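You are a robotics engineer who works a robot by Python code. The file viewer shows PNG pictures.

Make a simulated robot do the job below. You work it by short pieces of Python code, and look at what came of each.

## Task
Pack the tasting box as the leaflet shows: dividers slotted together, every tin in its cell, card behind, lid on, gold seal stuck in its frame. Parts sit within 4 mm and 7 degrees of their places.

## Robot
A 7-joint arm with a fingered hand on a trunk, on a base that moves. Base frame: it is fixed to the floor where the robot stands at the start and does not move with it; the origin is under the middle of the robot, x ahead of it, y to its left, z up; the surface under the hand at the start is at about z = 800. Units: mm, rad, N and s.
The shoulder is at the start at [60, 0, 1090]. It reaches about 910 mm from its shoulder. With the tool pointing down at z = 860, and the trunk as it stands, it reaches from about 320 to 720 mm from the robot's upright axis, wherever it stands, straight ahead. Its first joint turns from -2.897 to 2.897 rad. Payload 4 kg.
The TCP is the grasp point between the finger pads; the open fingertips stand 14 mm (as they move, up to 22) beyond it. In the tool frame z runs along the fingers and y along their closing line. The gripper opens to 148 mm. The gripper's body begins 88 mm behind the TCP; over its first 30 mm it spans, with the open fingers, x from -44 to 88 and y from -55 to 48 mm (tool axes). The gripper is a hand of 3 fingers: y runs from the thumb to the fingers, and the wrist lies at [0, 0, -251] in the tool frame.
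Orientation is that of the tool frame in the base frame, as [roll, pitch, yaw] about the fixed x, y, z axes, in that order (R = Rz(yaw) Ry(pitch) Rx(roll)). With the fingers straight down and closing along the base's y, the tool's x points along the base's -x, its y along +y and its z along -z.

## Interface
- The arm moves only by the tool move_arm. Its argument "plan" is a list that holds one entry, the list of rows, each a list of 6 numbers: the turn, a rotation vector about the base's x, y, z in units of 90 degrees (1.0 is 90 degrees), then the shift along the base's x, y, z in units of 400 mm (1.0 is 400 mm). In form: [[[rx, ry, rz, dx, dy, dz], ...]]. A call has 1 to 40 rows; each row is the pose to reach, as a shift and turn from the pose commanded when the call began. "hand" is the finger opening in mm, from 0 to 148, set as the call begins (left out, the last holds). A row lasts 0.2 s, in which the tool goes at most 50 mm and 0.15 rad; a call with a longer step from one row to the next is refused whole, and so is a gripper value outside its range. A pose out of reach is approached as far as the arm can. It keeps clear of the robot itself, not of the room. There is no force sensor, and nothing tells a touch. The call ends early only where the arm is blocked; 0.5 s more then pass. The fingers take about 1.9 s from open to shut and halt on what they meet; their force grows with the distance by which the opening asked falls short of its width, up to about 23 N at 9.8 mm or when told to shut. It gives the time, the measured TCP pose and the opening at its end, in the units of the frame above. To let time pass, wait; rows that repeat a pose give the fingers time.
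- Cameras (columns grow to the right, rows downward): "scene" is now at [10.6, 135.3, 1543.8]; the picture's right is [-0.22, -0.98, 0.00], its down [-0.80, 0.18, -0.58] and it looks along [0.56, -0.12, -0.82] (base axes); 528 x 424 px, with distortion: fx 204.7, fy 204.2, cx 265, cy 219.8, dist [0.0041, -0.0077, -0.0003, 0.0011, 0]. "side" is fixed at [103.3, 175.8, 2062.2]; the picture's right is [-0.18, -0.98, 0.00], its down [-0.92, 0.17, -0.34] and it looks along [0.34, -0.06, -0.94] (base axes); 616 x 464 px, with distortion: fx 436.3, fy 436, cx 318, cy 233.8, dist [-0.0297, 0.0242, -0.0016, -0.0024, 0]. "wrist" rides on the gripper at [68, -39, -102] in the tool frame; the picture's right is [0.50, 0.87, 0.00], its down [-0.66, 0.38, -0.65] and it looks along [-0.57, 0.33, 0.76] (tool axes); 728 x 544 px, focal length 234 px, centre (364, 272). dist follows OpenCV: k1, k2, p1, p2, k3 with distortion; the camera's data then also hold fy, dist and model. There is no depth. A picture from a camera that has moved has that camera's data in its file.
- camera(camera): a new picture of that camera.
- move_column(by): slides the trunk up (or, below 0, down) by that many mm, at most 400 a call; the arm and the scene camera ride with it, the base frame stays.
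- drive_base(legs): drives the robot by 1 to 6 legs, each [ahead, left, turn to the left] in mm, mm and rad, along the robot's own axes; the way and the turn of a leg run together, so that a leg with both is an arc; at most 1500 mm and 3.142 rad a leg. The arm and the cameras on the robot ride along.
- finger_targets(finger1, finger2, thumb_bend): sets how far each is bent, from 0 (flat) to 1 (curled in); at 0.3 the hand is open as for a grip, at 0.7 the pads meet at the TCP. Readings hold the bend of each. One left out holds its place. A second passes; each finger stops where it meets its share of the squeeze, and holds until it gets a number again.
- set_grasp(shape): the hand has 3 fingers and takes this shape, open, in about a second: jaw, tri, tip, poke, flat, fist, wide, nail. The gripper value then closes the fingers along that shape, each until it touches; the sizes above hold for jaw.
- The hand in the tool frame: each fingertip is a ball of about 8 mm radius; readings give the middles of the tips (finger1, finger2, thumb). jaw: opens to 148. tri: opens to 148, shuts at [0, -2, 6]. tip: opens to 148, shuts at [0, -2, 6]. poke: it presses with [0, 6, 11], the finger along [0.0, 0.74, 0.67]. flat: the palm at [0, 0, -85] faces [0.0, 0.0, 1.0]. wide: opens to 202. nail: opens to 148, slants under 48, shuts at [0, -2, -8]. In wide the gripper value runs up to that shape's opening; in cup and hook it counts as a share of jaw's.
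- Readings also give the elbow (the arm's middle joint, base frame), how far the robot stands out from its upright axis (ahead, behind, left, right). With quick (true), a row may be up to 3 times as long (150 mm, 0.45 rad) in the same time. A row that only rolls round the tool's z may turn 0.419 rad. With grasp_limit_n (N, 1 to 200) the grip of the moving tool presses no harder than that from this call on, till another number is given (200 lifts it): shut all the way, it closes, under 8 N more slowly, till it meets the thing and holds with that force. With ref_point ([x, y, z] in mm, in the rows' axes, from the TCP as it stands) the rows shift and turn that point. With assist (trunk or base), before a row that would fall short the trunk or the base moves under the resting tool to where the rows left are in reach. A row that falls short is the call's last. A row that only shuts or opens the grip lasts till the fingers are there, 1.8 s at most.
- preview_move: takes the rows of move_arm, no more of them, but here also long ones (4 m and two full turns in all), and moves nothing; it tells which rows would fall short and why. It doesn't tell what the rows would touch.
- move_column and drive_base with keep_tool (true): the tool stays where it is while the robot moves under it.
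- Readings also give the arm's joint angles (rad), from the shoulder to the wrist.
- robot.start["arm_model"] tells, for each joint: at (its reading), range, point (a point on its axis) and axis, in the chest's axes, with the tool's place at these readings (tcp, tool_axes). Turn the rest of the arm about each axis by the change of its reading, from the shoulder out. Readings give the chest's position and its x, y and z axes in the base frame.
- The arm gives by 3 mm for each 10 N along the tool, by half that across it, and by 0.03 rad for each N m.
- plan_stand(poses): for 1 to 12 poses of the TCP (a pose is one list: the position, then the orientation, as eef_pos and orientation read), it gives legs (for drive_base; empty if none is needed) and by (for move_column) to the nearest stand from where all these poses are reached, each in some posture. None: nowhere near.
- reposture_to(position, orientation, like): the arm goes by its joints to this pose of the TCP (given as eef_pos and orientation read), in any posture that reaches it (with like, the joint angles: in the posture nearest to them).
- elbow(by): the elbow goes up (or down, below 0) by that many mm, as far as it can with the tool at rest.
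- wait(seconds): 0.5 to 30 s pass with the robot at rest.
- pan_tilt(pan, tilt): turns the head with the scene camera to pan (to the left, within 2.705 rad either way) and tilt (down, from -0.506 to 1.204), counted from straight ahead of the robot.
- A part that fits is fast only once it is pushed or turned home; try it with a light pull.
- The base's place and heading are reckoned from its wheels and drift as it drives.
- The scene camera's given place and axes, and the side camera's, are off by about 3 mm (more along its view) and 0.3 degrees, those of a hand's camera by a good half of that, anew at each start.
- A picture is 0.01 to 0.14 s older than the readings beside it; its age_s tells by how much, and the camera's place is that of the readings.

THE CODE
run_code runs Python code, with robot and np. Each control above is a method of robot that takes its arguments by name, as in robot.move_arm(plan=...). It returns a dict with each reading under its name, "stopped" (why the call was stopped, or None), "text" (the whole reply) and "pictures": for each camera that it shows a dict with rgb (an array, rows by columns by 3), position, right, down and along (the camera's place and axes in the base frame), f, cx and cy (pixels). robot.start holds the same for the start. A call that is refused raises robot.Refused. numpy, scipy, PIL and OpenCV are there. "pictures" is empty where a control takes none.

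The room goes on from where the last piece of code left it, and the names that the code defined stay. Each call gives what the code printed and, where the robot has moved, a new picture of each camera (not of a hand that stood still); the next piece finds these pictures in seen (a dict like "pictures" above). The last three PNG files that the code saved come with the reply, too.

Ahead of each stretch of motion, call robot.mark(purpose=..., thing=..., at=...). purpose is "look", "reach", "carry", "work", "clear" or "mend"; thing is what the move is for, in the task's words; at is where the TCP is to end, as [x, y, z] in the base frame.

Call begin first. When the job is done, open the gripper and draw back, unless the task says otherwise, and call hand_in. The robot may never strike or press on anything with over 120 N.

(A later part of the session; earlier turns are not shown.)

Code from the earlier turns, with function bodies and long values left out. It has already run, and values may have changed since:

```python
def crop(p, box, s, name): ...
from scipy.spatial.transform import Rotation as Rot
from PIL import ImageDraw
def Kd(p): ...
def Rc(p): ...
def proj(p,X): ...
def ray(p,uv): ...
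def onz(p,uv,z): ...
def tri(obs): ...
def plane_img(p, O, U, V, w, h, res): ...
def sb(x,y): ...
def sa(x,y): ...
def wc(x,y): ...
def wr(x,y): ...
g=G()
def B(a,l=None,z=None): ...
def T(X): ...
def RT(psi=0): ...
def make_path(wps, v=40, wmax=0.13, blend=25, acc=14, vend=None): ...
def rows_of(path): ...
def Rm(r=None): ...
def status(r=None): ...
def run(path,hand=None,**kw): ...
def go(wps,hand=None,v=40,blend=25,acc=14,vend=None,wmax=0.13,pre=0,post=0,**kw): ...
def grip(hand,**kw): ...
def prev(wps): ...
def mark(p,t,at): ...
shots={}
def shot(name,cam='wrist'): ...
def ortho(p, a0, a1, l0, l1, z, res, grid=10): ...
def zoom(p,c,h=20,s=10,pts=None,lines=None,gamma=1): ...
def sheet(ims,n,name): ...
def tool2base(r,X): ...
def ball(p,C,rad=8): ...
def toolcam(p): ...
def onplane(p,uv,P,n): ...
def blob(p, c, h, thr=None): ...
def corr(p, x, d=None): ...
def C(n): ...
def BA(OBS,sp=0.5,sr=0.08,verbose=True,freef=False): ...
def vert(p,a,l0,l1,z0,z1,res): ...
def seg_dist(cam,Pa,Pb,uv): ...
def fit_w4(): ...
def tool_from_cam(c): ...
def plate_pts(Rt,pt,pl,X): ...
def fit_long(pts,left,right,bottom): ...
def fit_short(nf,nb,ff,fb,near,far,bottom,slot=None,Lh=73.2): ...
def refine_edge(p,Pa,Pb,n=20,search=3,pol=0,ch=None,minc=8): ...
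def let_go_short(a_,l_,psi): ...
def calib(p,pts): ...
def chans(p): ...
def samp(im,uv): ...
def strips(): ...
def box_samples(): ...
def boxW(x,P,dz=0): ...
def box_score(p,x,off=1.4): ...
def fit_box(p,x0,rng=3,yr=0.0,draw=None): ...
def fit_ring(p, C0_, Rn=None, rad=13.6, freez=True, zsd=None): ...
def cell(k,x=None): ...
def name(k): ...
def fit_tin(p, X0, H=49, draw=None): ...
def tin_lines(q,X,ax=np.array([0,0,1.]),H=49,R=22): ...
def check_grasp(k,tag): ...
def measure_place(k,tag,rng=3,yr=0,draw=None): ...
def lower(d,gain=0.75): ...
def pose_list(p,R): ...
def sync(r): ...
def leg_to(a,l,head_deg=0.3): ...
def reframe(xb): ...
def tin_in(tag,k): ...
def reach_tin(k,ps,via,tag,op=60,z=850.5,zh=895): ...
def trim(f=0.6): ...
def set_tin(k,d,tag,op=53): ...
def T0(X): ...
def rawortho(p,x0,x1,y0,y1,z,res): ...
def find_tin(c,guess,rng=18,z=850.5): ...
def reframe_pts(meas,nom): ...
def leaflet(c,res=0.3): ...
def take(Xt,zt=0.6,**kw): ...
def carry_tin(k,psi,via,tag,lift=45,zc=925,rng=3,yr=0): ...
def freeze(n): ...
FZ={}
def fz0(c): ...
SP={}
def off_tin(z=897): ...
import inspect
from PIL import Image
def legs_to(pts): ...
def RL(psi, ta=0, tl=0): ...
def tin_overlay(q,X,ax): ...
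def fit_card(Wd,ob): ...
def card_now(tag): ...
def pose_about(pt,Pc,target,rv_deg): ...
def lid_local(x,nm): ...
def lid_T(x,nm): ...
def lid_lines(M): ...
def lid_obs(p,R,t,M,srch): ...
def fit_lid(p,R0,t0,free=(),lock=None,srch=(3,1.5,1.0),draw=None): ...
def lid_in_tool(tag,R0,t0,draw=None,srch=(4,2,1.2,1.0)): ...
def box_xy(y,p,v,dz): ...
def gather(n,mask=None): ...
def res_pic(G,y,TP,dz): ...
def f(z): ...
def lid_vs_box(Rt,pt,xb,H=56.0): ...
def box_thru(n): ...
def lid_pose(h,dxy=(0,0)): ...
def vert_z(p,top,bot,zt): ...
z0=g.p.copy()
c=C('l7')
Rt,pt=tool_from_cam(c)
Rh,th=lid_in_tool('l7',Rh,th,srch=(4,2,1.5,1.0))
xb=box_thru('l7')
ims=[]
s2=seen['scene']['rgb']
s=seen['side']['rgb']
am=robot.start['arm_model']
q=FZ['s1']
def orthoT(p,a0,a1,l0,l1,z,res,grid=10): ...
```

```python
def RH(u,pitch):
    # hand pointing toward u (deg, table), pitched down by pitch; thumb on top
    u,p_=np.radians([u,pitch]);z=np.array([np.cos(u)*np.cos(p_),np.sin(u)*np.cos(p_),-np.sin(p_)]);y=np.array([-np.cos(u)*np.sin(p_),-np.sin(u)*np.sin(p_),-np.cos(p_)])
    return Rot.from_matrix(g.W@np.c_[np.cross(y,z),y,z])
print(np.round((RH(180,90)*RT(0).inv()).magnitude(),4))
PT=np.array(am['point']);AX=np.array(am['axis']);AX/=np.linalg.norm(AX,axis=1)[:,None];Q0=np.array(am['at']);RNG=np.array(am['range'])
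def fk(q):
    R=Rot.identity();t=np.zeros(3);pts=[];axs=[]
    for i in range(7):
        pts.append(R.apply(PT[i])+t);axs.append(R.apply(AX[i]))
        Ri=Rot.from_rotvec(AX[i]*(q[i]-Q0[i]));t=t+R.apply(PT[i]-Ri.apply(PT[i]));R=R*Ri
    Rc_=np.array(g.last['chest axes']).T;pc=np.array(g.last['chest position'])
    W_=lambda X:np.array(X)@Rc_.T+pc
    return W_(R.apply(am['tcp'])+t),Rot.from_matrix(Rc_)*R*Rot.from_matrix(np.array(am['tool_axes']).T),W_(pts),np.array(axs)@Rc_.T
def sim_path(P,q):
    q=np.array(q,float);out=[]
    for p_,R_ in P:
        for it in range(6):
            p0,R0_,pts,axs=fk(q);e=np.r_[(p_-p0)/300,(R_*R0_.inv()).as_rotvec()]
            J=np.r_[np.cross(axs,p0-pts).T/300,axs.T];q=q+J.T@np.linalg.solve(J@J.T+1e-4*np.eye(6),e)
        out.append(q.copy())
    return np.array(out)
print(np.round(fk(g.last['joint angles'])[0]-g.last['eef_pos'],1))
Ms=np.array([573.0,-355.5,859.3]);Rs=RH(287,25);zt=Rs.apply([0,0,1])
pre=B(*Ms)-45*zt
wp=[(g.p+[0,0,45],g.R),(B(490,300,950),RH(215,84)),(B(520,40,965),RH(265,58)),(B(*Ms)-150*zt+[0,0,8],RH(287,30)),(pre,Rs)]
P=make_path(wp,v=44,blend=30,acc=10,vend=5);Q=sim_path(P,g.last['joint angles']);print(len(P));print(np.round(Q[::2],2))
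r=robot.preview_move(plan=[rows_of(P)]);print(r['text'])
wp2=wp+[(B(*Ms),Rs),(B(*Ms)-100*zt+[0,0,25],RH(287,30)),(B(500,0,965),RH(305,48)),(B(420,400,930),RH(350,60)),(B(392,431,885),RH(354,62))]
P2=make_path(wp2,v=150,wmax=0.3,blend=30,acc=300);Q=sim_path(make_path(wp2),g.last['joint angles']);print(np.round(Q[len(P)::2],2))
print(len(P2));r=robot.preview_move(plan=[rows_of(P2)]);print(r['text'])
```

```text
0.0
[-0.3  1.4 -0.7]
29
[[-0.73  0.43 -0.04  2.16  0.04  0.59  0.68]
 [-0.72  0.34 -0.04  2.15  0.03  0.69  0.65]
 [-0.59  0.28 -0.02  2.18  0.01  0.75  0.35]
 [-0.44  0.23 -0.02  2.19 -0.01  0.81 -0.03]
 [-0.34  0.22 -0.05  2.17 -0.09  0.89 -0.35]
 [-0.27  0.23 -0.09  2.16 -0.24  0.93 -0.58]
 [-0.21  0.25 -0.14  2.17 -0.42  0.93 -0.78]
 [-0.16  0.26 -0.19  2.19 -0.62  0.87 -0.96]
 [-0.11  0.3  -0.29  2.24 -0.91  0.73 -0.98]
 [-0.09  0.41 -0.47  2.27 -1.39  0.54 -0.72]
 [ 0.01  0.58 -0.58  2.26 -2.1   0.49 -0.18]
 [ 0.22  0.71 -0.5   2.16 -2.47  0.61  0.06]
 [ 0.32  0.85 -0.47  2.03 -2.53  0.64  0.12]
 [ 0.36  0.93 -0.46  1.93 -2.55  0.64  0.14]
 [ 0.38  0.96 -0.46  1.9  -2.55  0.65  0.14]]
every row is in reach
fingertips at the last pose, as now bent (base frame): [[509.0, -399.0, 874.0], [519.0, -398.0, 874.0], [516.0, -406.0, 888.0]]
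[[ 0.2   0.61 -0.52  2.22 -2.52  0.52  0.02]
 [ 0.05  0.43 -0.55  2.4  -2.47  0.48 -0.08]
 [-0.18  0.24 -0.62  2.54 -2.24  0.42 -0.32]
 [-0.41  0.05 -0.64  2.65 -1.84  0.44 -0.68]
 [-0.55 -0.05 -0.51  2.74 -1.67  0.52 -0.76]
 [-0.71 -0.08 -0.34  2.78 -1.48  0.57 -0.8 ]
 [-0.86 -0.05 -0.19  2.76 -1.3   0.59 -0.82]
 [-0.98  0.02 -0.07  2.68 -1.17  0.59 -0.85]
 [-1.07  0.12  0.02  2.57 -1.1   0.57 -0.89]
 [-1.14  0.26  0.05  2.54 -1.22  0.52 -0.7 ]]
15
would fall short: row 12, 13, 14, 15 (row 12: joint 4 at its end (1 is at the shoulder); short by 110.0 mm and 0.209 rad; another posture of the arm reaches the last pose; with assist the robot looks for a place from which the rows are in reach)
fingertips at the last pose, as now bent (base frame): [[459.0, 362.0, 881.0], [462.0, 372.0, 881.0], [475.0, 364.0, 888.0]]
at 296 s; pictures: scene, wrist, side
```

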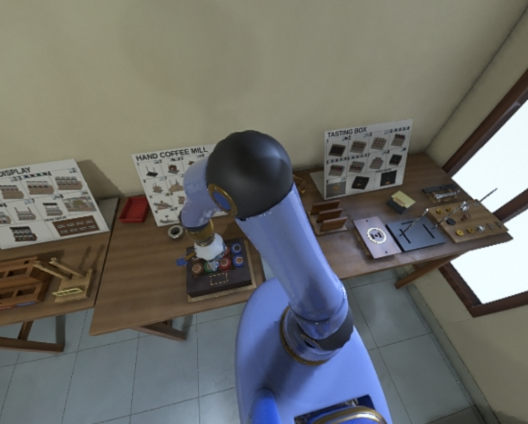

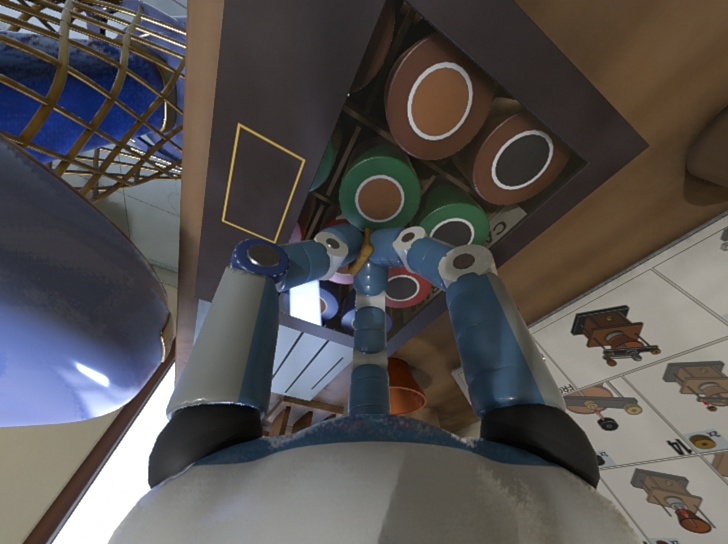

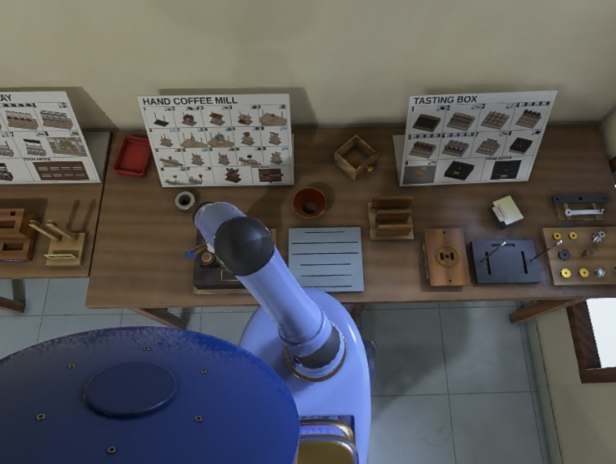

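```python
def sim_release(theta,D,up,op,mup,mul,xoff=1.0,gam=6,Tm=0.6,dly=0.25,dpin=6.0):
    # vectorised over cases; X toward the front is negative; units mm,s,g
    A=[np.array(v,float) for v in np.broadcast_arrays(theta,D,up,op,mup,mul,xoff,gam,Tm,dly,dpin)];theta,D,up,op,mup,mul,xoff,gam,Tm,dly,dpin=A;n=len(theta)
    h=np.array([13.3,25,0.5]);m=2.0;I=m/3*np.array([h[1]**2+h[2]**2,h[0]**2+h[2]**2,h[0]**2+h[1]**2])
    R0_=Rot.from_euler('y',theta[:,None],degrees=True);R=R0_.as_matrix();x=np.zeros((n,3))-R0_.apply([h[0],0,-h[2]])
    Rt_=(R0_*Rot.from_euler('z',-gam[:,None],degrees=True)).as_matrix()@np.array([[0,0,1],[-1,0,0],[0,-1,0.]])
    pin=x+R0_.apply(np.c_[-h[0]+dpin,xoff,0*xoff]);p0=pin-np.einsum('nij,j->ni',Rt_,[0,-2.85,5.5])
    v=np.zeros((n,3));w=np.zeros((n,3));dt=1e-4;kk=m*9810/0.04;cd=2*np.sqrt(kk*m)*0.25
    dirs=np.array([[.866,.5,0],[-.866,.5,0],[0,-1,0]]);cor=np.array([[i*h[0],j*h[1],-h[2]] for i in(1,-1) for j in(1,-1)])
    def tips(t):
        r=np.minimum(11.35+40*t,8.5+0.5*op);s=np.clip((t+0.07-dly)/Tm,0,1);s=s*s*(3-2*s)
        return (p0+np.c_[-D*s,0*s,up*s])[:,None]+np.einsum('nij,nkj->nki',Rt_,r[:,None,None]*dirs+[0,0,5.5])
    sp=np.zeros((n,7,3));low=np.full(n,99.);tp=tips(0);wmax=np.zeros(n)
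    for it in range(13000):
        tn=tips((it+1)*dt);tv=(tn-tp)/dt;tp=tn;low=np.minimum(low,tp[:,:2,2].min(1)-8)
        loc=np.einsum('nji,nkj->nki',R,tp-x[:,None]);cl=np.clip(loc,-h,h);dv=cl-loc;ds=np.linalg.norm(dv,axis=2)
        nb=np.einsum('nij,nkj->nki',R,dv/np.maximum(ds,1e-6)[...,None]);rb=np.einsum('nij,nkj->nki',R,cl);rc=np.einsum('nij,kj->nki',R,cor)
        rr=np.concatenate([rb,rc],1);nn=np.concatenate([nb,np.tile([0,0,1.],(n,4,1))],1);pen=np.concatenate([8-ds,-(x[:,None,2]+rc[...,2])],1)
        vr=v[:,None]+np.cross(w[:,None],rr);vr[:,:3]-=tv;vn=(vr*nn).sum(2);N=np.where(pen>0,np.maximum(kk*pen-cd*vn,0),0)
        vt=vr-vn[...,None]*nn;sp=sp+vt*dt;sp-=(sp*nn).sum(2)[...,None]*nn;ft=-kk*sp-cd*vt;mu=np.c_[np.tile(mup[:,None],3),np.tile(mul[:,None],4)]
        fm=np.linalg.norm(ft,axis=2);sc=np.minimum(1,mu*N/np.maximum(fm,1e-9));ft*=sc[...,None];sp=np.where((sc<1)[...,None],-ft/kk,sp)
        F=ft+N[...,None]*nn;v+=dt*(F.sum(1)/m+[0,0,-9810]);tq=np.cross(rr,F).sum(1)
        wl=np.einsum('nji,nj->ni',R,w);tl=np.einsum('nji,nj->ni',R,tq);wl+=dt*(tl-np.cross(wl,I*wl))/I;w=np.einsum('nij,nj->ni',R,wl)
        x+=v*dt;R=Rot.from_rotvec(w*dt).as_matrix()@R;wmax=np.maximum(wmax,np.abs(w[:,1]))
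    e=Rot.from_matrix(R).as_euler('zyx',degrees=True)
    return np.c_[x[:,0]+h[0],x[:,1],e[:,0],e[:,1],low,wmax]
cases=[(th_,D_,up_,op_,mp,ml) for th_,D_,up_,op_ in [(50,14,6,45),(62,12,2,45),(62,12,2,60),(70,16,-1,50),(78,18,-4,50),(78,0,0,75),(62,22,0,16)] for mp,ml in [(0.8,0.3),(1.2,0.5),(2,0.5),(2,1.0)]]
import time;t0=time.time();res=sim_release(*np.array(cases).T);print(time.time()-t0)
for c_,r_ in zip(cases,res): print(c_,np.round(r_,1))
```

```text
8.229443311691284
(50, 14, 6, 45, 0.8, 0.3) [ 5.7  1.3 -4.7 -0.  -2.7 19.8]
(50, 14, 6, 45, 1.2, 0.5) [-7.6  7.8 13.1 27.7 -2.7  2.4]
(50, 14, 6, 45, 2, 0.5) [-12.  -13.7 -18.1  44.4  -2.7   2.4]
(50, 14, 6, 45, 2, 1.0) [-11.7 -12.9 -18.2  44.2  -2.7   2.2]
(62, 12, 2, 45, 0.8, 0.3) [ 5.6  0.9 -5.6  0.   0.4 22.4]
(62, 12, 2, 45, 1.2, 0.5) [ 3.5  0.7 -3.8  0.   0.4 21.8]
(62, 12, 2, 45, 2, 0.5) [-4.6  5.5  7.3 22.   0.4  2.3]
(62, 12, 2, 45, 2, 1.0) [ 0.8 -2.2  0.2 -0.   0.4 18.9]
(62, 12, 2, 60, 0.8, 0.3) [ 5.6  0.9 -5.6  0.  -1.2 22.4]
(62, 12, 2, 60, 1.2, 0.5) [ 3.5  0.7 -3.8  0.  -1.2 21.8]
(62, 12, 2, 60, 2, 0.5) [-7.8 11.5  6.  18.8 -1.2  2.3]
(62, 12, 2, 60, 2, 1.0) [ 0.5 -2.3  0.8 -0.  -1.2 20.4]
(70, 16, -1, 50, 0.8, 0.3) [ 4.7  0.9 -5.6 -0.   1.  24. ]
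(70, 16, -1, 50, 1.2, 0.5) [ 4.1  0.3 -4.6 -0.   1.  23.7]
(70, 16, -1, 50, 2, 0.5) [-6.6  7.5 14.4 34.9  1.   2.2]
(70, 16, -1, 50, 2, 1.0) [ 0.7  0.3 -1.5  0.   1.  21.9]
(78, 18, -4, 50, 0.8, 0.3) [ 4.8  1.  -5.4  0.   1.2 25.2]
(78, 18, -4, 50, 1.2, 0.5) [ 3.6  0.9 -4.5  0.   1.2 24.8]
(78, 18, -4, 50, 2, 0.5) [-5.7  6.5 12.9 33.3  1.2  3. ]
(78, 18, -4, 50, 2, 1.0) [ 0.7  0.3 -1.4 -0.   1.2 23. ]
(78, 0, 0, 75, 0.8, 0.3) [ 6.1 -1.5  0.6 -0.   2.8 24.9]
(78, 0, 0, 75, 1.2, 0.5) [ 3.1 -1.   4.4 -0.   2.8 24.7]
(78, 0, 0, 75, 2, 0.5) [ 4.6 -4.2 10.6  0.   2.8 26.4]
(78, 0, 0, 75, 2, 1.0) [ 0.1 -0.   0.1  0.   2.8 26.8]
(62, 22, 0, 16, 0.8, 0.3) [ 4.2  0.5 -3.8  0.   3.9 24. ]
(62, 22, 0, 16, 1.2, 0.5) [ 1.4 -0.3 -0.9  0.   3.9 23. ]
(62, 22, 0, 16, 2, 0.5) [-10.3  -4.7 -34.1  47.1   3.9   2.1]
(62, 22, 0, 16, 2, 1.0) [-0.9  0.5 -2.2 -0.   3.9 22.1]
at 296 s; pictures: none, as the robot has not moved
```

```python
src=inspect.getsource(sim_release)
src=src.replace("dpin=6.0):","dpin=6.0,one=0,nst=9000):").replace("dly,dpin)];","dly,dpin,one)];").replace("dly,dpin=A","dly,dpin,one=A")
src=src.replace("    pin=x+","    Rt_=np.where(one[:,None,None]>0,Rt_@np.diag([-1.,-1,1]),Rt_)\n    pin=x+").replace("*0.25\n","*0.6\n").replace("range(13000)","range(nst)").replace("tp[:,:2,2].min(1)","tp[:,:,2].min(1)")
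src=src.replace("np.array([[0,0,1],[-1,0,0],[0,-1,0.]])","np.array([[0,0,1],[-1,0,0],[0,-1,0.]])")
exec(src)
FR=[(0.8,0.3),(1.0,0.5),(1.2,0.6),(1.5,0.5),(2,0.6),(1.5,1.0)]
strat=[(th_,D_,up_,16,gam_,Tm_,one_) for th_,D_,up_ in [(50,26,0),(62,26,-3),(62,26,3),(75,30,-6),(75,30,0)] for Tm_ in (0.25,0.55) for one_,gam_ in ((0,1.5),(0,6),(1,6))]
A=np.array([s+f_ for s in strat for f_ in FR])
t0=time.time();res=sim_release(A[:,0],A[:,1],A[:,2],A[:,3],A[:,7],A[:,8],gam=A[:,4],Tm=A[:,5],one=A[:,6],dly=0.3);print(time.time()-t0)
res=res.reshape(len(strat),len(FR),-1)
for s,r_ in zip(strat,res): print(s,'low %.1f'%r_[0,4],' | '.join('%5.1f %4.1f %5.1f%s'%(x[0],x[1],x[2],'*' if abs(x[3])>3 else ' ') for x in r_))
```

```text
10.257560014724731
(50, 26, 0, 16, 1.5, 0.25, 0) low 0.7   3.0  0.1  -0.9  |   0.0 -0.0   0.0  |  -0.6  0.2  -1.1  |  -6.9 -0.5 -10.1  | -16.2 -5.0 -34.7* |  -1.6  0.7  -3.3 
(50, 26, 0, 16, 6, 0.25, 0) low -0.2   2.6 -0.3   0.8  |   0.2 -0.5   1.7  |  -0.2 -0.9   2.1  |  -0.8 -0.3  -1.3  | -16.5 -5.9 -31.7* |  -0.9 -0.6  -0.3 
(50, 26, 0, 16, 6, 0.25, 1) low -0.7   0.3  0.0  -0.1  |  -0.1 -0.0   0.0  |  -0.1 -0.0   0.0  |  -5.4  0.1   1.8  | -23.4  1.1  10.2* |  -0.2 -0.0   0.1 
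(50, 26, 0, 16, 1.5, 0.55, 0) low 0.7   4.1  0.3  -1.5  |   0.4  0.3  -1.4  |  -0.9  0.4  -1.8  | -16.2 -4.8 -34.4* | -22.0 -0.2   0.4* |  -1.8  0.9  -4.0 
(50, 26, 0, 16, 6, 0.55, 0) low -0.2   3.6  0.2  -1.1  |   0.7 -0.2   0.7  |  -0.0 -0.5  -0.0  | -16.5 -5.6 -31.6* | -16.7 -5.9 -31.9* |  -1.0 -0.3  -1.5 
(50, 26, 0, 16, 6, 0.55, 1) low -0.7   0.8  0.1  -0.3  |  -0.0  0.0  -0.0  |  -0.1 -0.0   0.0  | -23.5  1.1  10.5* | -23.5  1.1  10.6* |  -1.1 -0.1   0.7 
(62, 26, -3, 16, 1.5, 0.25, 0) low 1.9   1.6  0.3  -1.4  |  -0.0 -0.0  -0.1  |  -0.1 -0.1   0.2  |  -0.4 -0.0  -0.4  |  -3.5  0.1  -5.8  |  -0.2  0.0  -0.2 
(62, 26, -3, 16, 6, 0.25, 0) low 0.9   2.1 -0.1   0.4  |   0.3 -0.6   0.9  |  -0.1 -0.5   0.9  |  -0.2 -1.0   1.9  |  -0.7 -0.8  -0.1  |  -0.3 -0.1   0.4 
(62, 26, -3, 16, 6, 0.25, 1) low 1.0   0.3  0.0  -0.1  |  -0.2  0.0  -0.0  |  -0.2  0.0   0.0  |  -0.2  0.0  -0.0  |  -1.2 -0.0   0.6  |  -0.1  0.0  -0.0 
(62, 26, -3, 16, 1.5, 0.55, 0) low 1.9   2.7  0.2  -1.4  |   0.7  0.3  -1.6  |   0.2  0.0  -0.5  |  -0.3  0.1  -0.9  | -13.1 -4.3 -29.4* |  -0.3  0.1  -0.5 
(62, 26, -3, 16, 6, 0.55, 0) low 0.9   3.3  0.5  -2.5  |   1.0 -0.2  -0.7  |   0.3 -0.3   0.1  |   0.3 -0.7   0.3  | -12.8 -4.9 -25.2* |  -0.1 -0.1   0.2 
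(62, 26, -3, 16, 6, 0.55, 1) low 1.0   1.1  0.1  -0.4  |  -0.1  0.0  -0.0  |  -0.1  0.0  -0.0  |  -0.1  0.0  -0.0  | -19.9  1.0   9.2* |  -0.1 -0.0   0.0 
(62, 26, 3, 16, 1.5, 0.25, 0) low 4.9   2.0  0.4  -1.9  |  -0.0 -0.0  -0.2  |  -0.2 -0.1   0.2  |  -0.2 -0.1  -0.1  |  -1.6  0.5  -2.8  |  -0.2 -0.0   0.0 
(62, 26, 3, 16, 6, 0.25, 0) low 3.9   2.6  0.1  -0.7  |   0.2 -0.5   0.8  |  -0.2 -0.5   0.9  |  -0.2 -1.0   1.9  |  -0.8 -0.9   0.6  |  -0.4 -0.2   0.5 
(62, 26, 3, 16, 6, 0.25, 1) low 4.0   0.6  0.0  -0.2  |  -0.2  0.0  -0.0  |  -0.3  0.0   0.0  |  -0.3  0.0  -0.0  |  -0.9 -0.0   0.5  |  -0.2 -0.0   0.0 
(62, 26, 3, 16, 1.5, 0.55, 0) low 4.9   3.0  0.2  -1.6  |   0.8  0.4  -1.9  |   0.2  0.0  -0.5  |   0.0  0.2  -1.4  | -11.5 -4.0 -38.3* |  -0.2 -0.0  -0.0 
(62, 26, 3, 16, 6, 0.55, 0) low 3.9   3.8  0.7  -3.5  |   1.2 -0.1  -1.1  |   0.3 -0.3  -0.0  |   0.4 -0.7   0.6  |  -1.2 -0.4  -2.2  |  -0.2 -0.1   0.2 
(62, 26, 3, 16, 6, 0.55, 1) low 4.0   1.4  0.1  -0.5  |  -0.1  0.0  -0.0  |  -0.2  0.0  -0.0  |  -0.1  0.0  -0.0  | -19.6  1.4  17.7* |  -0.1 -0.0   0.0 
(75, 30, -6, 16, 1.5, 0.25, 0) low 2.8   1.0  0.3  -1.4  |  -0.3  0.0  -0.1  |  -0.3 -0.0   0.0  |  -0.3 -0.0   0.0  |  -0.6  0.1  -0.4  |  -0.3 -0.0   0.0 
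(75, 30, -6, 16, 6, 0.25, 0) low 1.7   0.8  0.0  -0.2  |  -0.3 -0.0  -0.0  |  -0.3 -0.0   0.1  |  -0.4 -0.2   0.3  |  -0.5 -0.2   0.4  |  -0.3 -0.0   0.2 
(75, 30, -6, 16, 6, 0.25, 1) low 2.5   0.0  0.0  -0.1  |  -0.4 -0.0   0.0  |  -0.3 -0.0   0.0  |  -0.4  0.0  -0.0  |  -0.3  0.0  -0.0  |  -0.3 -0.0  -0.0 
(75, 30, -6, 16, 1.5, 0.55, 0) low 2.8   1.9  0.2  -1.2  |   0.3  0.2  -1.0  |   0.0  0.1  -0.5  |   0.2  0.1  -0.8  |  -0.6  0.2  -0.8  |  -0.1 -0.0   0.0 
(75, 30, -6, 16, 6, 0.55, 0) low 1.7   3.1  0.7  -3.4  |   0.6  0.3  -1.5  |   0.0  0.1  -0.4  |   0.1  0.0  -0.5  |  -0.2 -0.1   0.0  |  -0.1 -0.0   0.1 
(75, 30, -6, 16, 6, 0.55, 1) low 2.5   1.1  0.1  -0.5  |  -0.2  0.0  -0.0  |  -0.2 -0.0   0.0  |  -0.2  0.0  -0.0  |  -0.2  0.0  -0.0  |  -0.1 -0.0   0.0 
(75, 30, 0, 16, 1.5, 0.25, 0) low 8.8   1.3  0.4  -1.7  |  -0.4  0.0  -0.1  |  -0.5 -0.0   0.0  |  -0.4 -0.0   0.0  |  -0.5 -0.0  -0.0  |  -0.4 -0.0   0.0 
(75, 30, 0, 16, 6, 0.25, 0) low 7.7   1.0  0.1  -0.9  |  -0.4  0.0  -0.1  |  -0.5 -0.1   0.1  |  -0.5 -0.1   0.2  |  -0.6 -0.2   0.5  |  -0.4 -0.0   0.2 
(75, 30, 0, 16, 6, 0.25, 1) low 8.5   0.3  0.0  -0.2  |  -0.4 -0.0   0.0  |  -0.4 -0.0   0.0  |  -0.4  0.0  -0.0  |  -0.4  0.0  -0.0  |  -0.3 -0.0   0.0 
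(75, 30, 0, 16, 1.5, 0.55, 0) low 8.8   2.1  0.2  -1.5  |   0.4  0.3  -1.4  |  -0.2  0.1  -0.3  |   0.1  0.2  -0.9  |  -0.3  0.0  -0.2  |  -0.2 -0.0   0.0 
(75, 30, 0, 16, 6, 0.55, 0) low 7.7   3.3  0.8  -4.6  |   0.5  0.4  -1.7  |  -0.1  0.1  -0.3  |   0.2  0.1  -0.7  |  -0.3 -0.1   0.1  |  -0.2 -0.0   0.1 
(75, 30, 0, 16, 6, 0.55, 1) low 8.5   1.3  0.1  -0.5  |  -0.2  0.0  -0.0  |  -0.3 -0.0   0.0  |  -0.2  0.0  -0.0  |  -0.3  0.0  -0.0  |  -0.2 -0.0   0.0
at 296 s; pictures: none, as the robot has not moved
```

```python
freeze('l7');LID_T=T(Rt.apply(th)+pt);print(LID_T)
mark('clear','lid',g.p+[0,0,45])
go([(g.p+[0,0,10],g.R),(g.p+[0,0,40],g.R)],hand=24,v=20,acc=8,blend=0)
shot('l8')
Rs=RH(290,25);zt=Rs.apply([0,0,1]);pre=B(*Ms)-45*zt
wp=[(B(490,300,950),RH(215,84)),(B(520,40,965),RH(266,58)),(B(*Ms)-150*zt+[0,0,8],RH(290,30)),(pre,Rs)]
P=make_path(wp,v=44,blend=30,acc=10,vend=5)
r=robot.preview_move(plan=[rows_of(P)]);assert 'every row is in reach' in r['text'],r['text']
mark('reach','gold seal',B(*Ms))
run(P)
shot('g1');c=C('g1');Rt,pt=tool_from_cam(c);print('tool',T(pt),'cam',T(c['position']))
ortho(c,520,660,-460,-320,859.5,0.14).point(lambda v:int(255*(v/255)**0.7)).save('a.png')
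Image.fromarray(shots['l8']['rgb']).save('b.png')
```

```text
[451.7 431.7 863.2]
t 297.8 T [457.4 431.5 909.5] err [ 0.8 -0.5  0.8] rot err deg [-0.08 -0.44  0.24] open 24.3 stop None
  tips [[15.6, 9.3, 6.3], [-16.1, 10.0, 6.1], [-0.2, -19.9, 5.4]] q [-0.737, 0.339, -0.042, 2.152, 0.023, 0.682, 0.696] chest [157.8, 175.9, 1089.8]
t 303.9 T [ 558.5 -316.3  878.8] err [-0.6  0.8  0.5] rot err deg [ 0.44  0.28 -0.11] open 24.8 stop None
  tips [[17.5, 10.6, 5.9], [-17.3, 9.7, 4.9], [-0.2, -19.9, 5.4]] q [0.456, 0.92, -0.4, 1.922, -2.655, 0.677, 0.136] chest [158.8, 177.1, 1088.7]
tool [ 558.1 -316.1  879.5] cam [ 470.5 -268.7  960.3]
at 304 s; pictures: scene, wrist, side, a.png, b.png
```

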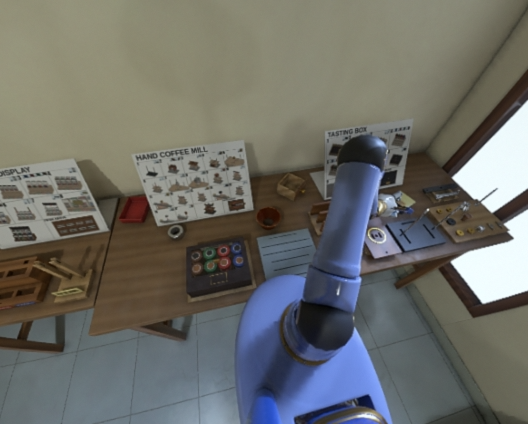

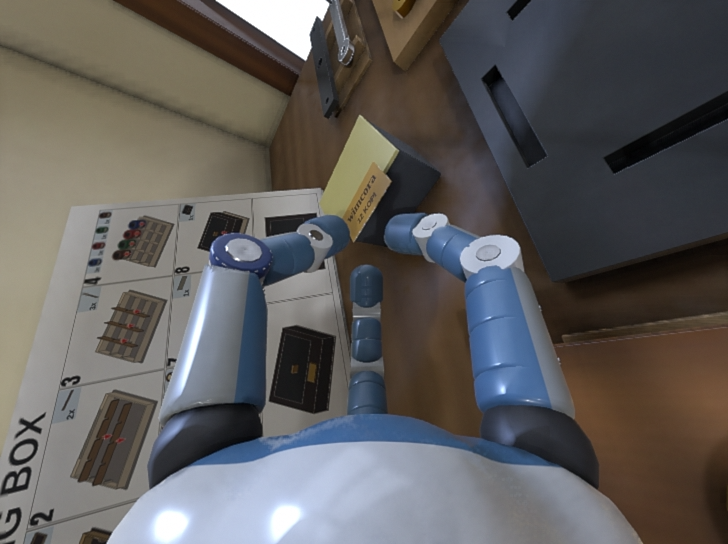

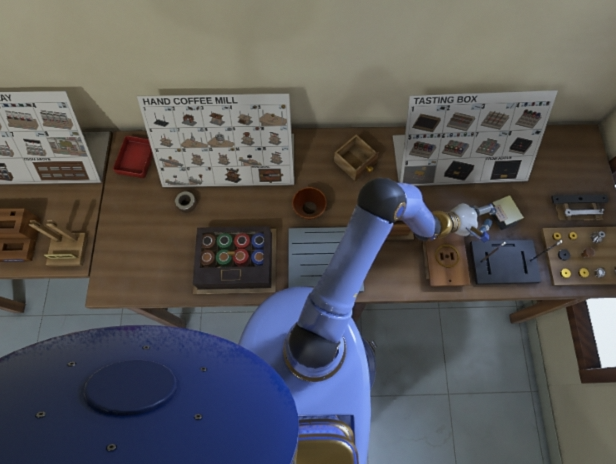

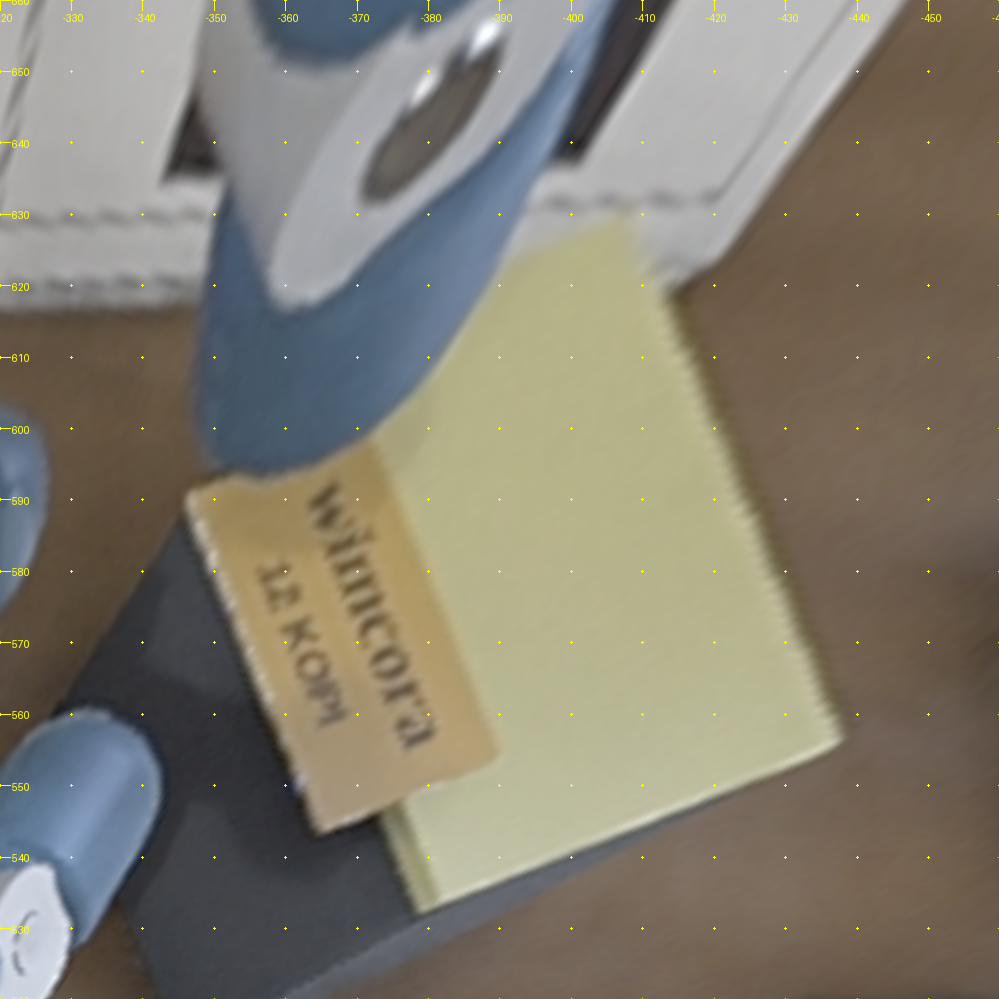

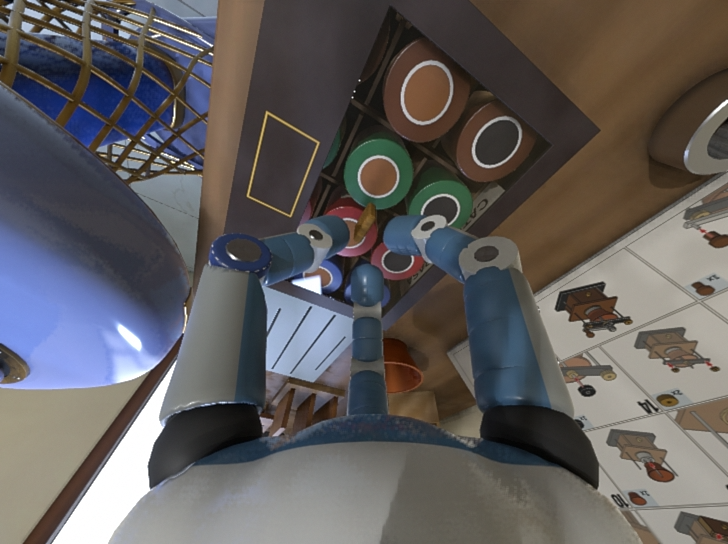

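```python
def rot_img(p,O,ang,z,w,h,res):
    u=np.array([np.cos(np.radians(ang)),np.sin(np.radians(ang)),0]);v=np.array([u[1],-u[0],0])  # u inward, v to the right seen from outside
    return plane_img(p,B(O[0],O[1],z)+g.W@(u*h[1]+v*w[0]),g.W@v,-g.W@u,w[1]-w[0],h[1]-h[0],res)
O=(567.5,-356.0)
img=rot_img(c,O,292,859.5,(-50,50),(-8,80),0.08)
im=Image.fromarray((255*(img/255.)**0.8).astype(np.uint8));d_=ImageDraw.Draw(im)
for x in range(-50,51,5):
    d_.text(((x+50)/0.08-6,2),str(x),fill=(255,0,0))
    for y in range(-5,81,5): d_.point([((x+50)/0.08+i,(80-y)/0.08+j) for i,j in((0,0),(1,0),(0,1),(-1,0),(0,-1))],fill=(255,0,0));d_.text((2,(80-y)/0.08-5),str(y),fill=(255,0,0))
im.save('a.png')
zoom(shots['g1'],(368,180),70,8,gamma=0.8).save('b.png')
f_=img.astype(float)
def prof(x0,x1,y0,y1,axis):
    a=f_[int((80-y1)/.08):int((80-y0)/.08),int((x0+50)/.08):int((x1+50)/.08)]
    if axis=='x': p_=a.mean(0);s=x0+.08*np.arange(len(p_))
    else: p_=a.mean(1)[::-1];s=y0+.08*np.arange(len(p_))
    gr=np.linalg.norm(np.gradient(p_,axis=0),axis=1);gr=np.convolve(gr,np.ones(5)/5,'same')
    pk=[i for i in range(2,len(gr)-2) if gr[i]==gr[max(0,i-6):i+7].max() and gr[i]>0.25*gr.max()]
    return [(round(s[i],2),round(gr[i],1)) for i in pk]
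for nm,args in [('seal right',(22,29,3,8,'x')),('seal right',(22,29,14,24,'x')),('seal left',(-29,-22,1.5,4.5,'x')),('seal outer',(-20,-10,-4,4,'y')),('seal outer',(10,20,-4,4,'y')),('seal inner',(-18,-8,23.5,30,'y')),('seal inner',(10,22,23.5,30,'y')),('liner right',(36,46,15,25,'x')),('liner right',(36,46,55,65,'x')),('liner left',(-46,-35,55,67,'x')),('liner outer',(28,38,4,15,'y')),('liner inner',(-25,-10,66,76,'y')),('liner inner',(20,35,66,76,'y'))]: print(nm,args,prof(*args))
```

```text
seal right (22, 29, 3, 8, 'x') [(np.float64(25.84), np.float64(16.2))]
seal right (22, 29, 14, 24, 'x') [(np.float64(25.28), np.float64(3.4))]
seal left (-29, -22, 1.5, 4.5, 'x') [(np.float64(-25.32), np.float64(7.3))]
seal outer (-20, -10, -4, 4, 'y') [(np.float64(-1.36), np.float64(9.7)), (np.float64(0.32), np.float64(3.8))]
seal outer (10, 20, -4, 4, 'y') [(np.float64(-1.2), np.float64(8.3))]
seal inner (-18, -8, 23.5, 30, 'y') [(np.float64(26.62), np.float64(2.5))]
seal inner (10, 22, 23.5, 30, 'y') [(np.float64(26.62), np.float64(2.4))]
liner right (36, 46, 15, 25, 'x') [(np.float64(41.28), np.float64(18.6))]
liner right (36, 46, 55, 65, 'x') [(np.float64(41.6), np.float64(14.3))]
liner left (-46, -35, 55, 67, 'x') [(np.float64(-44.96), np.float64(1.4)), (np.float64(-42.88), np.float64(1.3)), (np.float64(-38.96), np.float64(1.3))]
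liner outer (28, 38, 4, 15, 'y') [(np.float64(7.68), np.float64(7.4)), (np.float64(11.28), np.float64(5.9))]
liner inner (-25, -10, 66, 76, 'y') [(np.float64(71.68), np.float64(5.0))]
liner inner (20, 35, 66, 76, 'y') [(np.float64(71.52), np.float64(5.6))]
at 304 s; pictures: a.png, b.png
```

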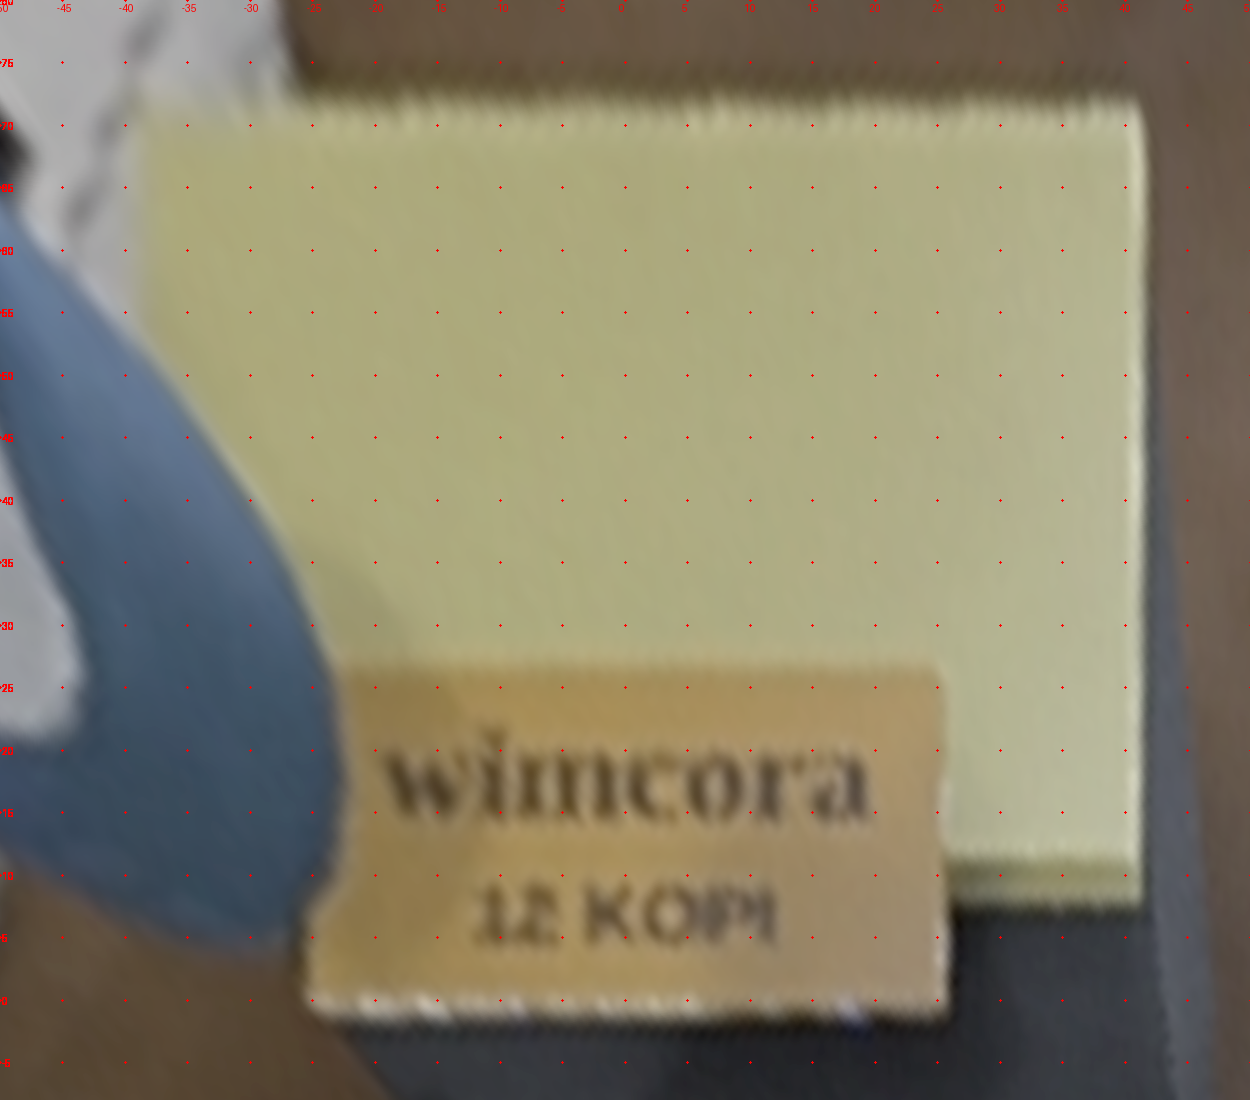

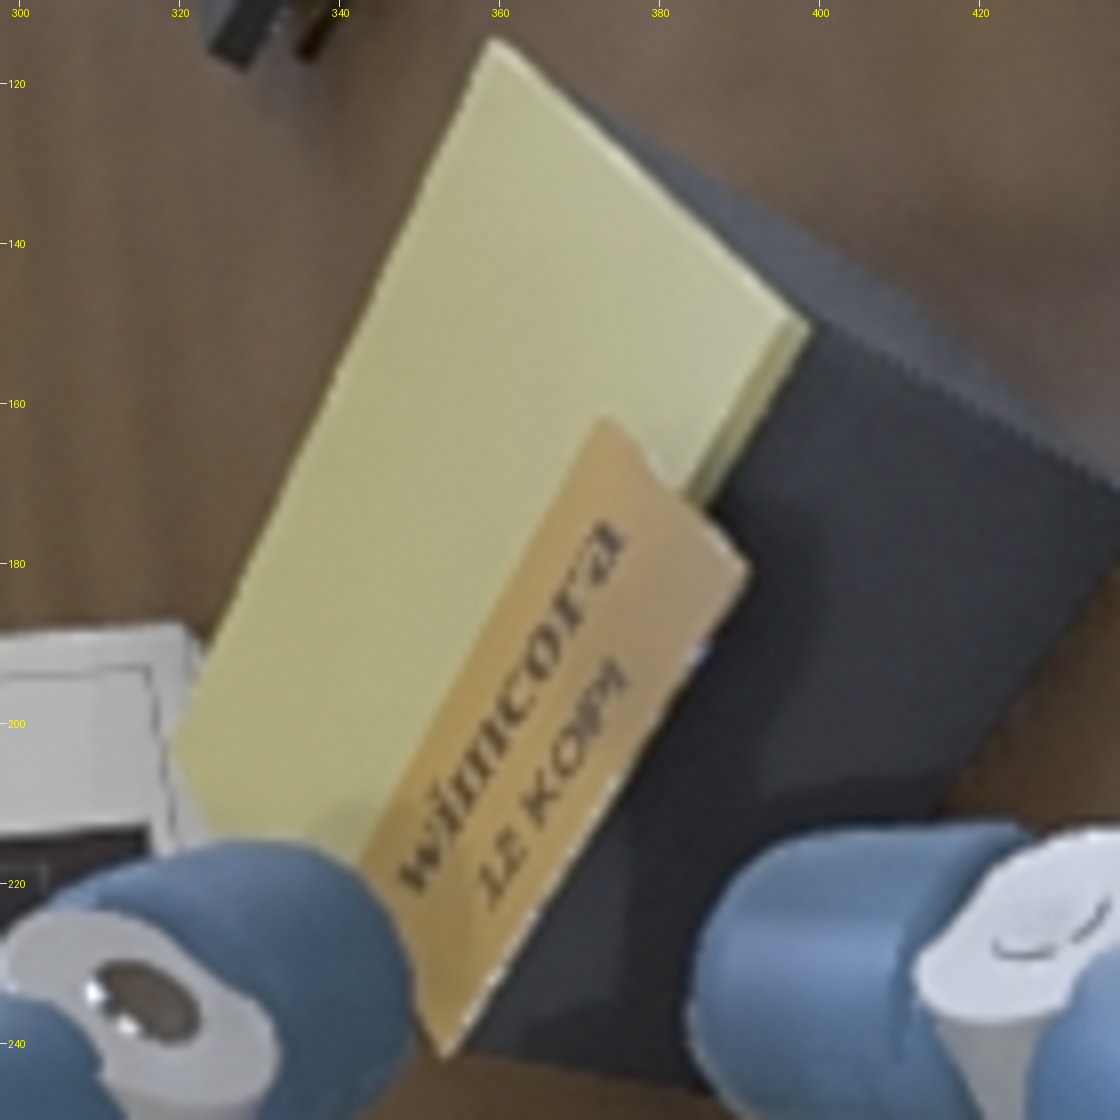

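```python
freeze('g1')
uin=g.W@np.array([np.cos(np.radians(292)),np.sin(np.radians(292)),0])
Rs=RH(291,25);tgt=B(567.0,-356.3,859.5);off=g.p-pt
dR=Rs*Rt.inv();print(np.round(dR.as_rotvec(degrees=True),2));Rs_c=RH(291,25)
go([(tgt+off-20*uin+[0,0,2.5],Rs_c),(tgt+off,Rs_c)],v=14,acc=5,vend=2,blend=8)
shot('g2');c=C('g2');Rt,pt=tool_from_cam(c);print('tool',T(pt),'cam',T(c['position']))
def seal_view(c,O,z,name,w=(-45,45),h=(-15,75),ang=292,res=0.08):
    img=rot_img(c,O,ang,z,w,h,res)
    im=Image.fromarray((255*(img/255.)**0.8).astype(np.uint8));d_=ImageDraw.Draw(im)
    for x in range(w[0],w[1]+1,5):
        d_.text(((x-w[0])/res-6,2),str(x),fill=(255,0,0))
        for y in range(h[0],h[1]+1,5): d_.point([((x-w[0])/res+i,(h[1]-y)/res+j) for i,j in((0,0),(1,0),(0,1),(-1,0),(0,-1))],fill=(255,0,0));d_.text((2,(h[1]-y)/res-5),str(y),fill=(255,0,0))
    im.save(name);return img
seal_view(c,(566.7,-355.5),860.4,'a.png')
zoom(shots['g2'],(368,220),75,7,gamma=0.8).save('b.png')
tipsW=Rt.apply(np.array(g.last['fingertips']))+pt-B(566.7,-355.5,859.9)
print('tips rel. edge middle (along, inward, up)',np.round(np.c_[tipsW@np.cross(uin,[0,0,1]),tipsW@uin,tipsW[:,2]],1).tolist())
```

```text
[-0.57 -0.39  1.15]
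t 306.0 T [ 568.2 -358.6  858.8] err [ 0.2 -1.2  0.5] rot err deg [ 0.58  0.22 -0.42] open 24.8 stop None
  tips [[17.5, 10.6, 5.9], [-17.3, 9.7, 4.9], [-0.2, -19.9, 5.4]] q [0.546, 1.019, -0.38, 1.761, -2.716, 0.634, 0.154] chest [158.8, 177.0, 1088.7]
tool [ 567.8 -357.3  857.8] cam [ 479.2 -311.   938.1]
tips rel. edge middle (along, inward, up) [[17.2, 2.4, -14.2], [-17.6, 2.7, -13.0], [-0.2, 15.5, 13.6]]
at 306 s; pictures: scene, wrist, side, a.png, b.png
```

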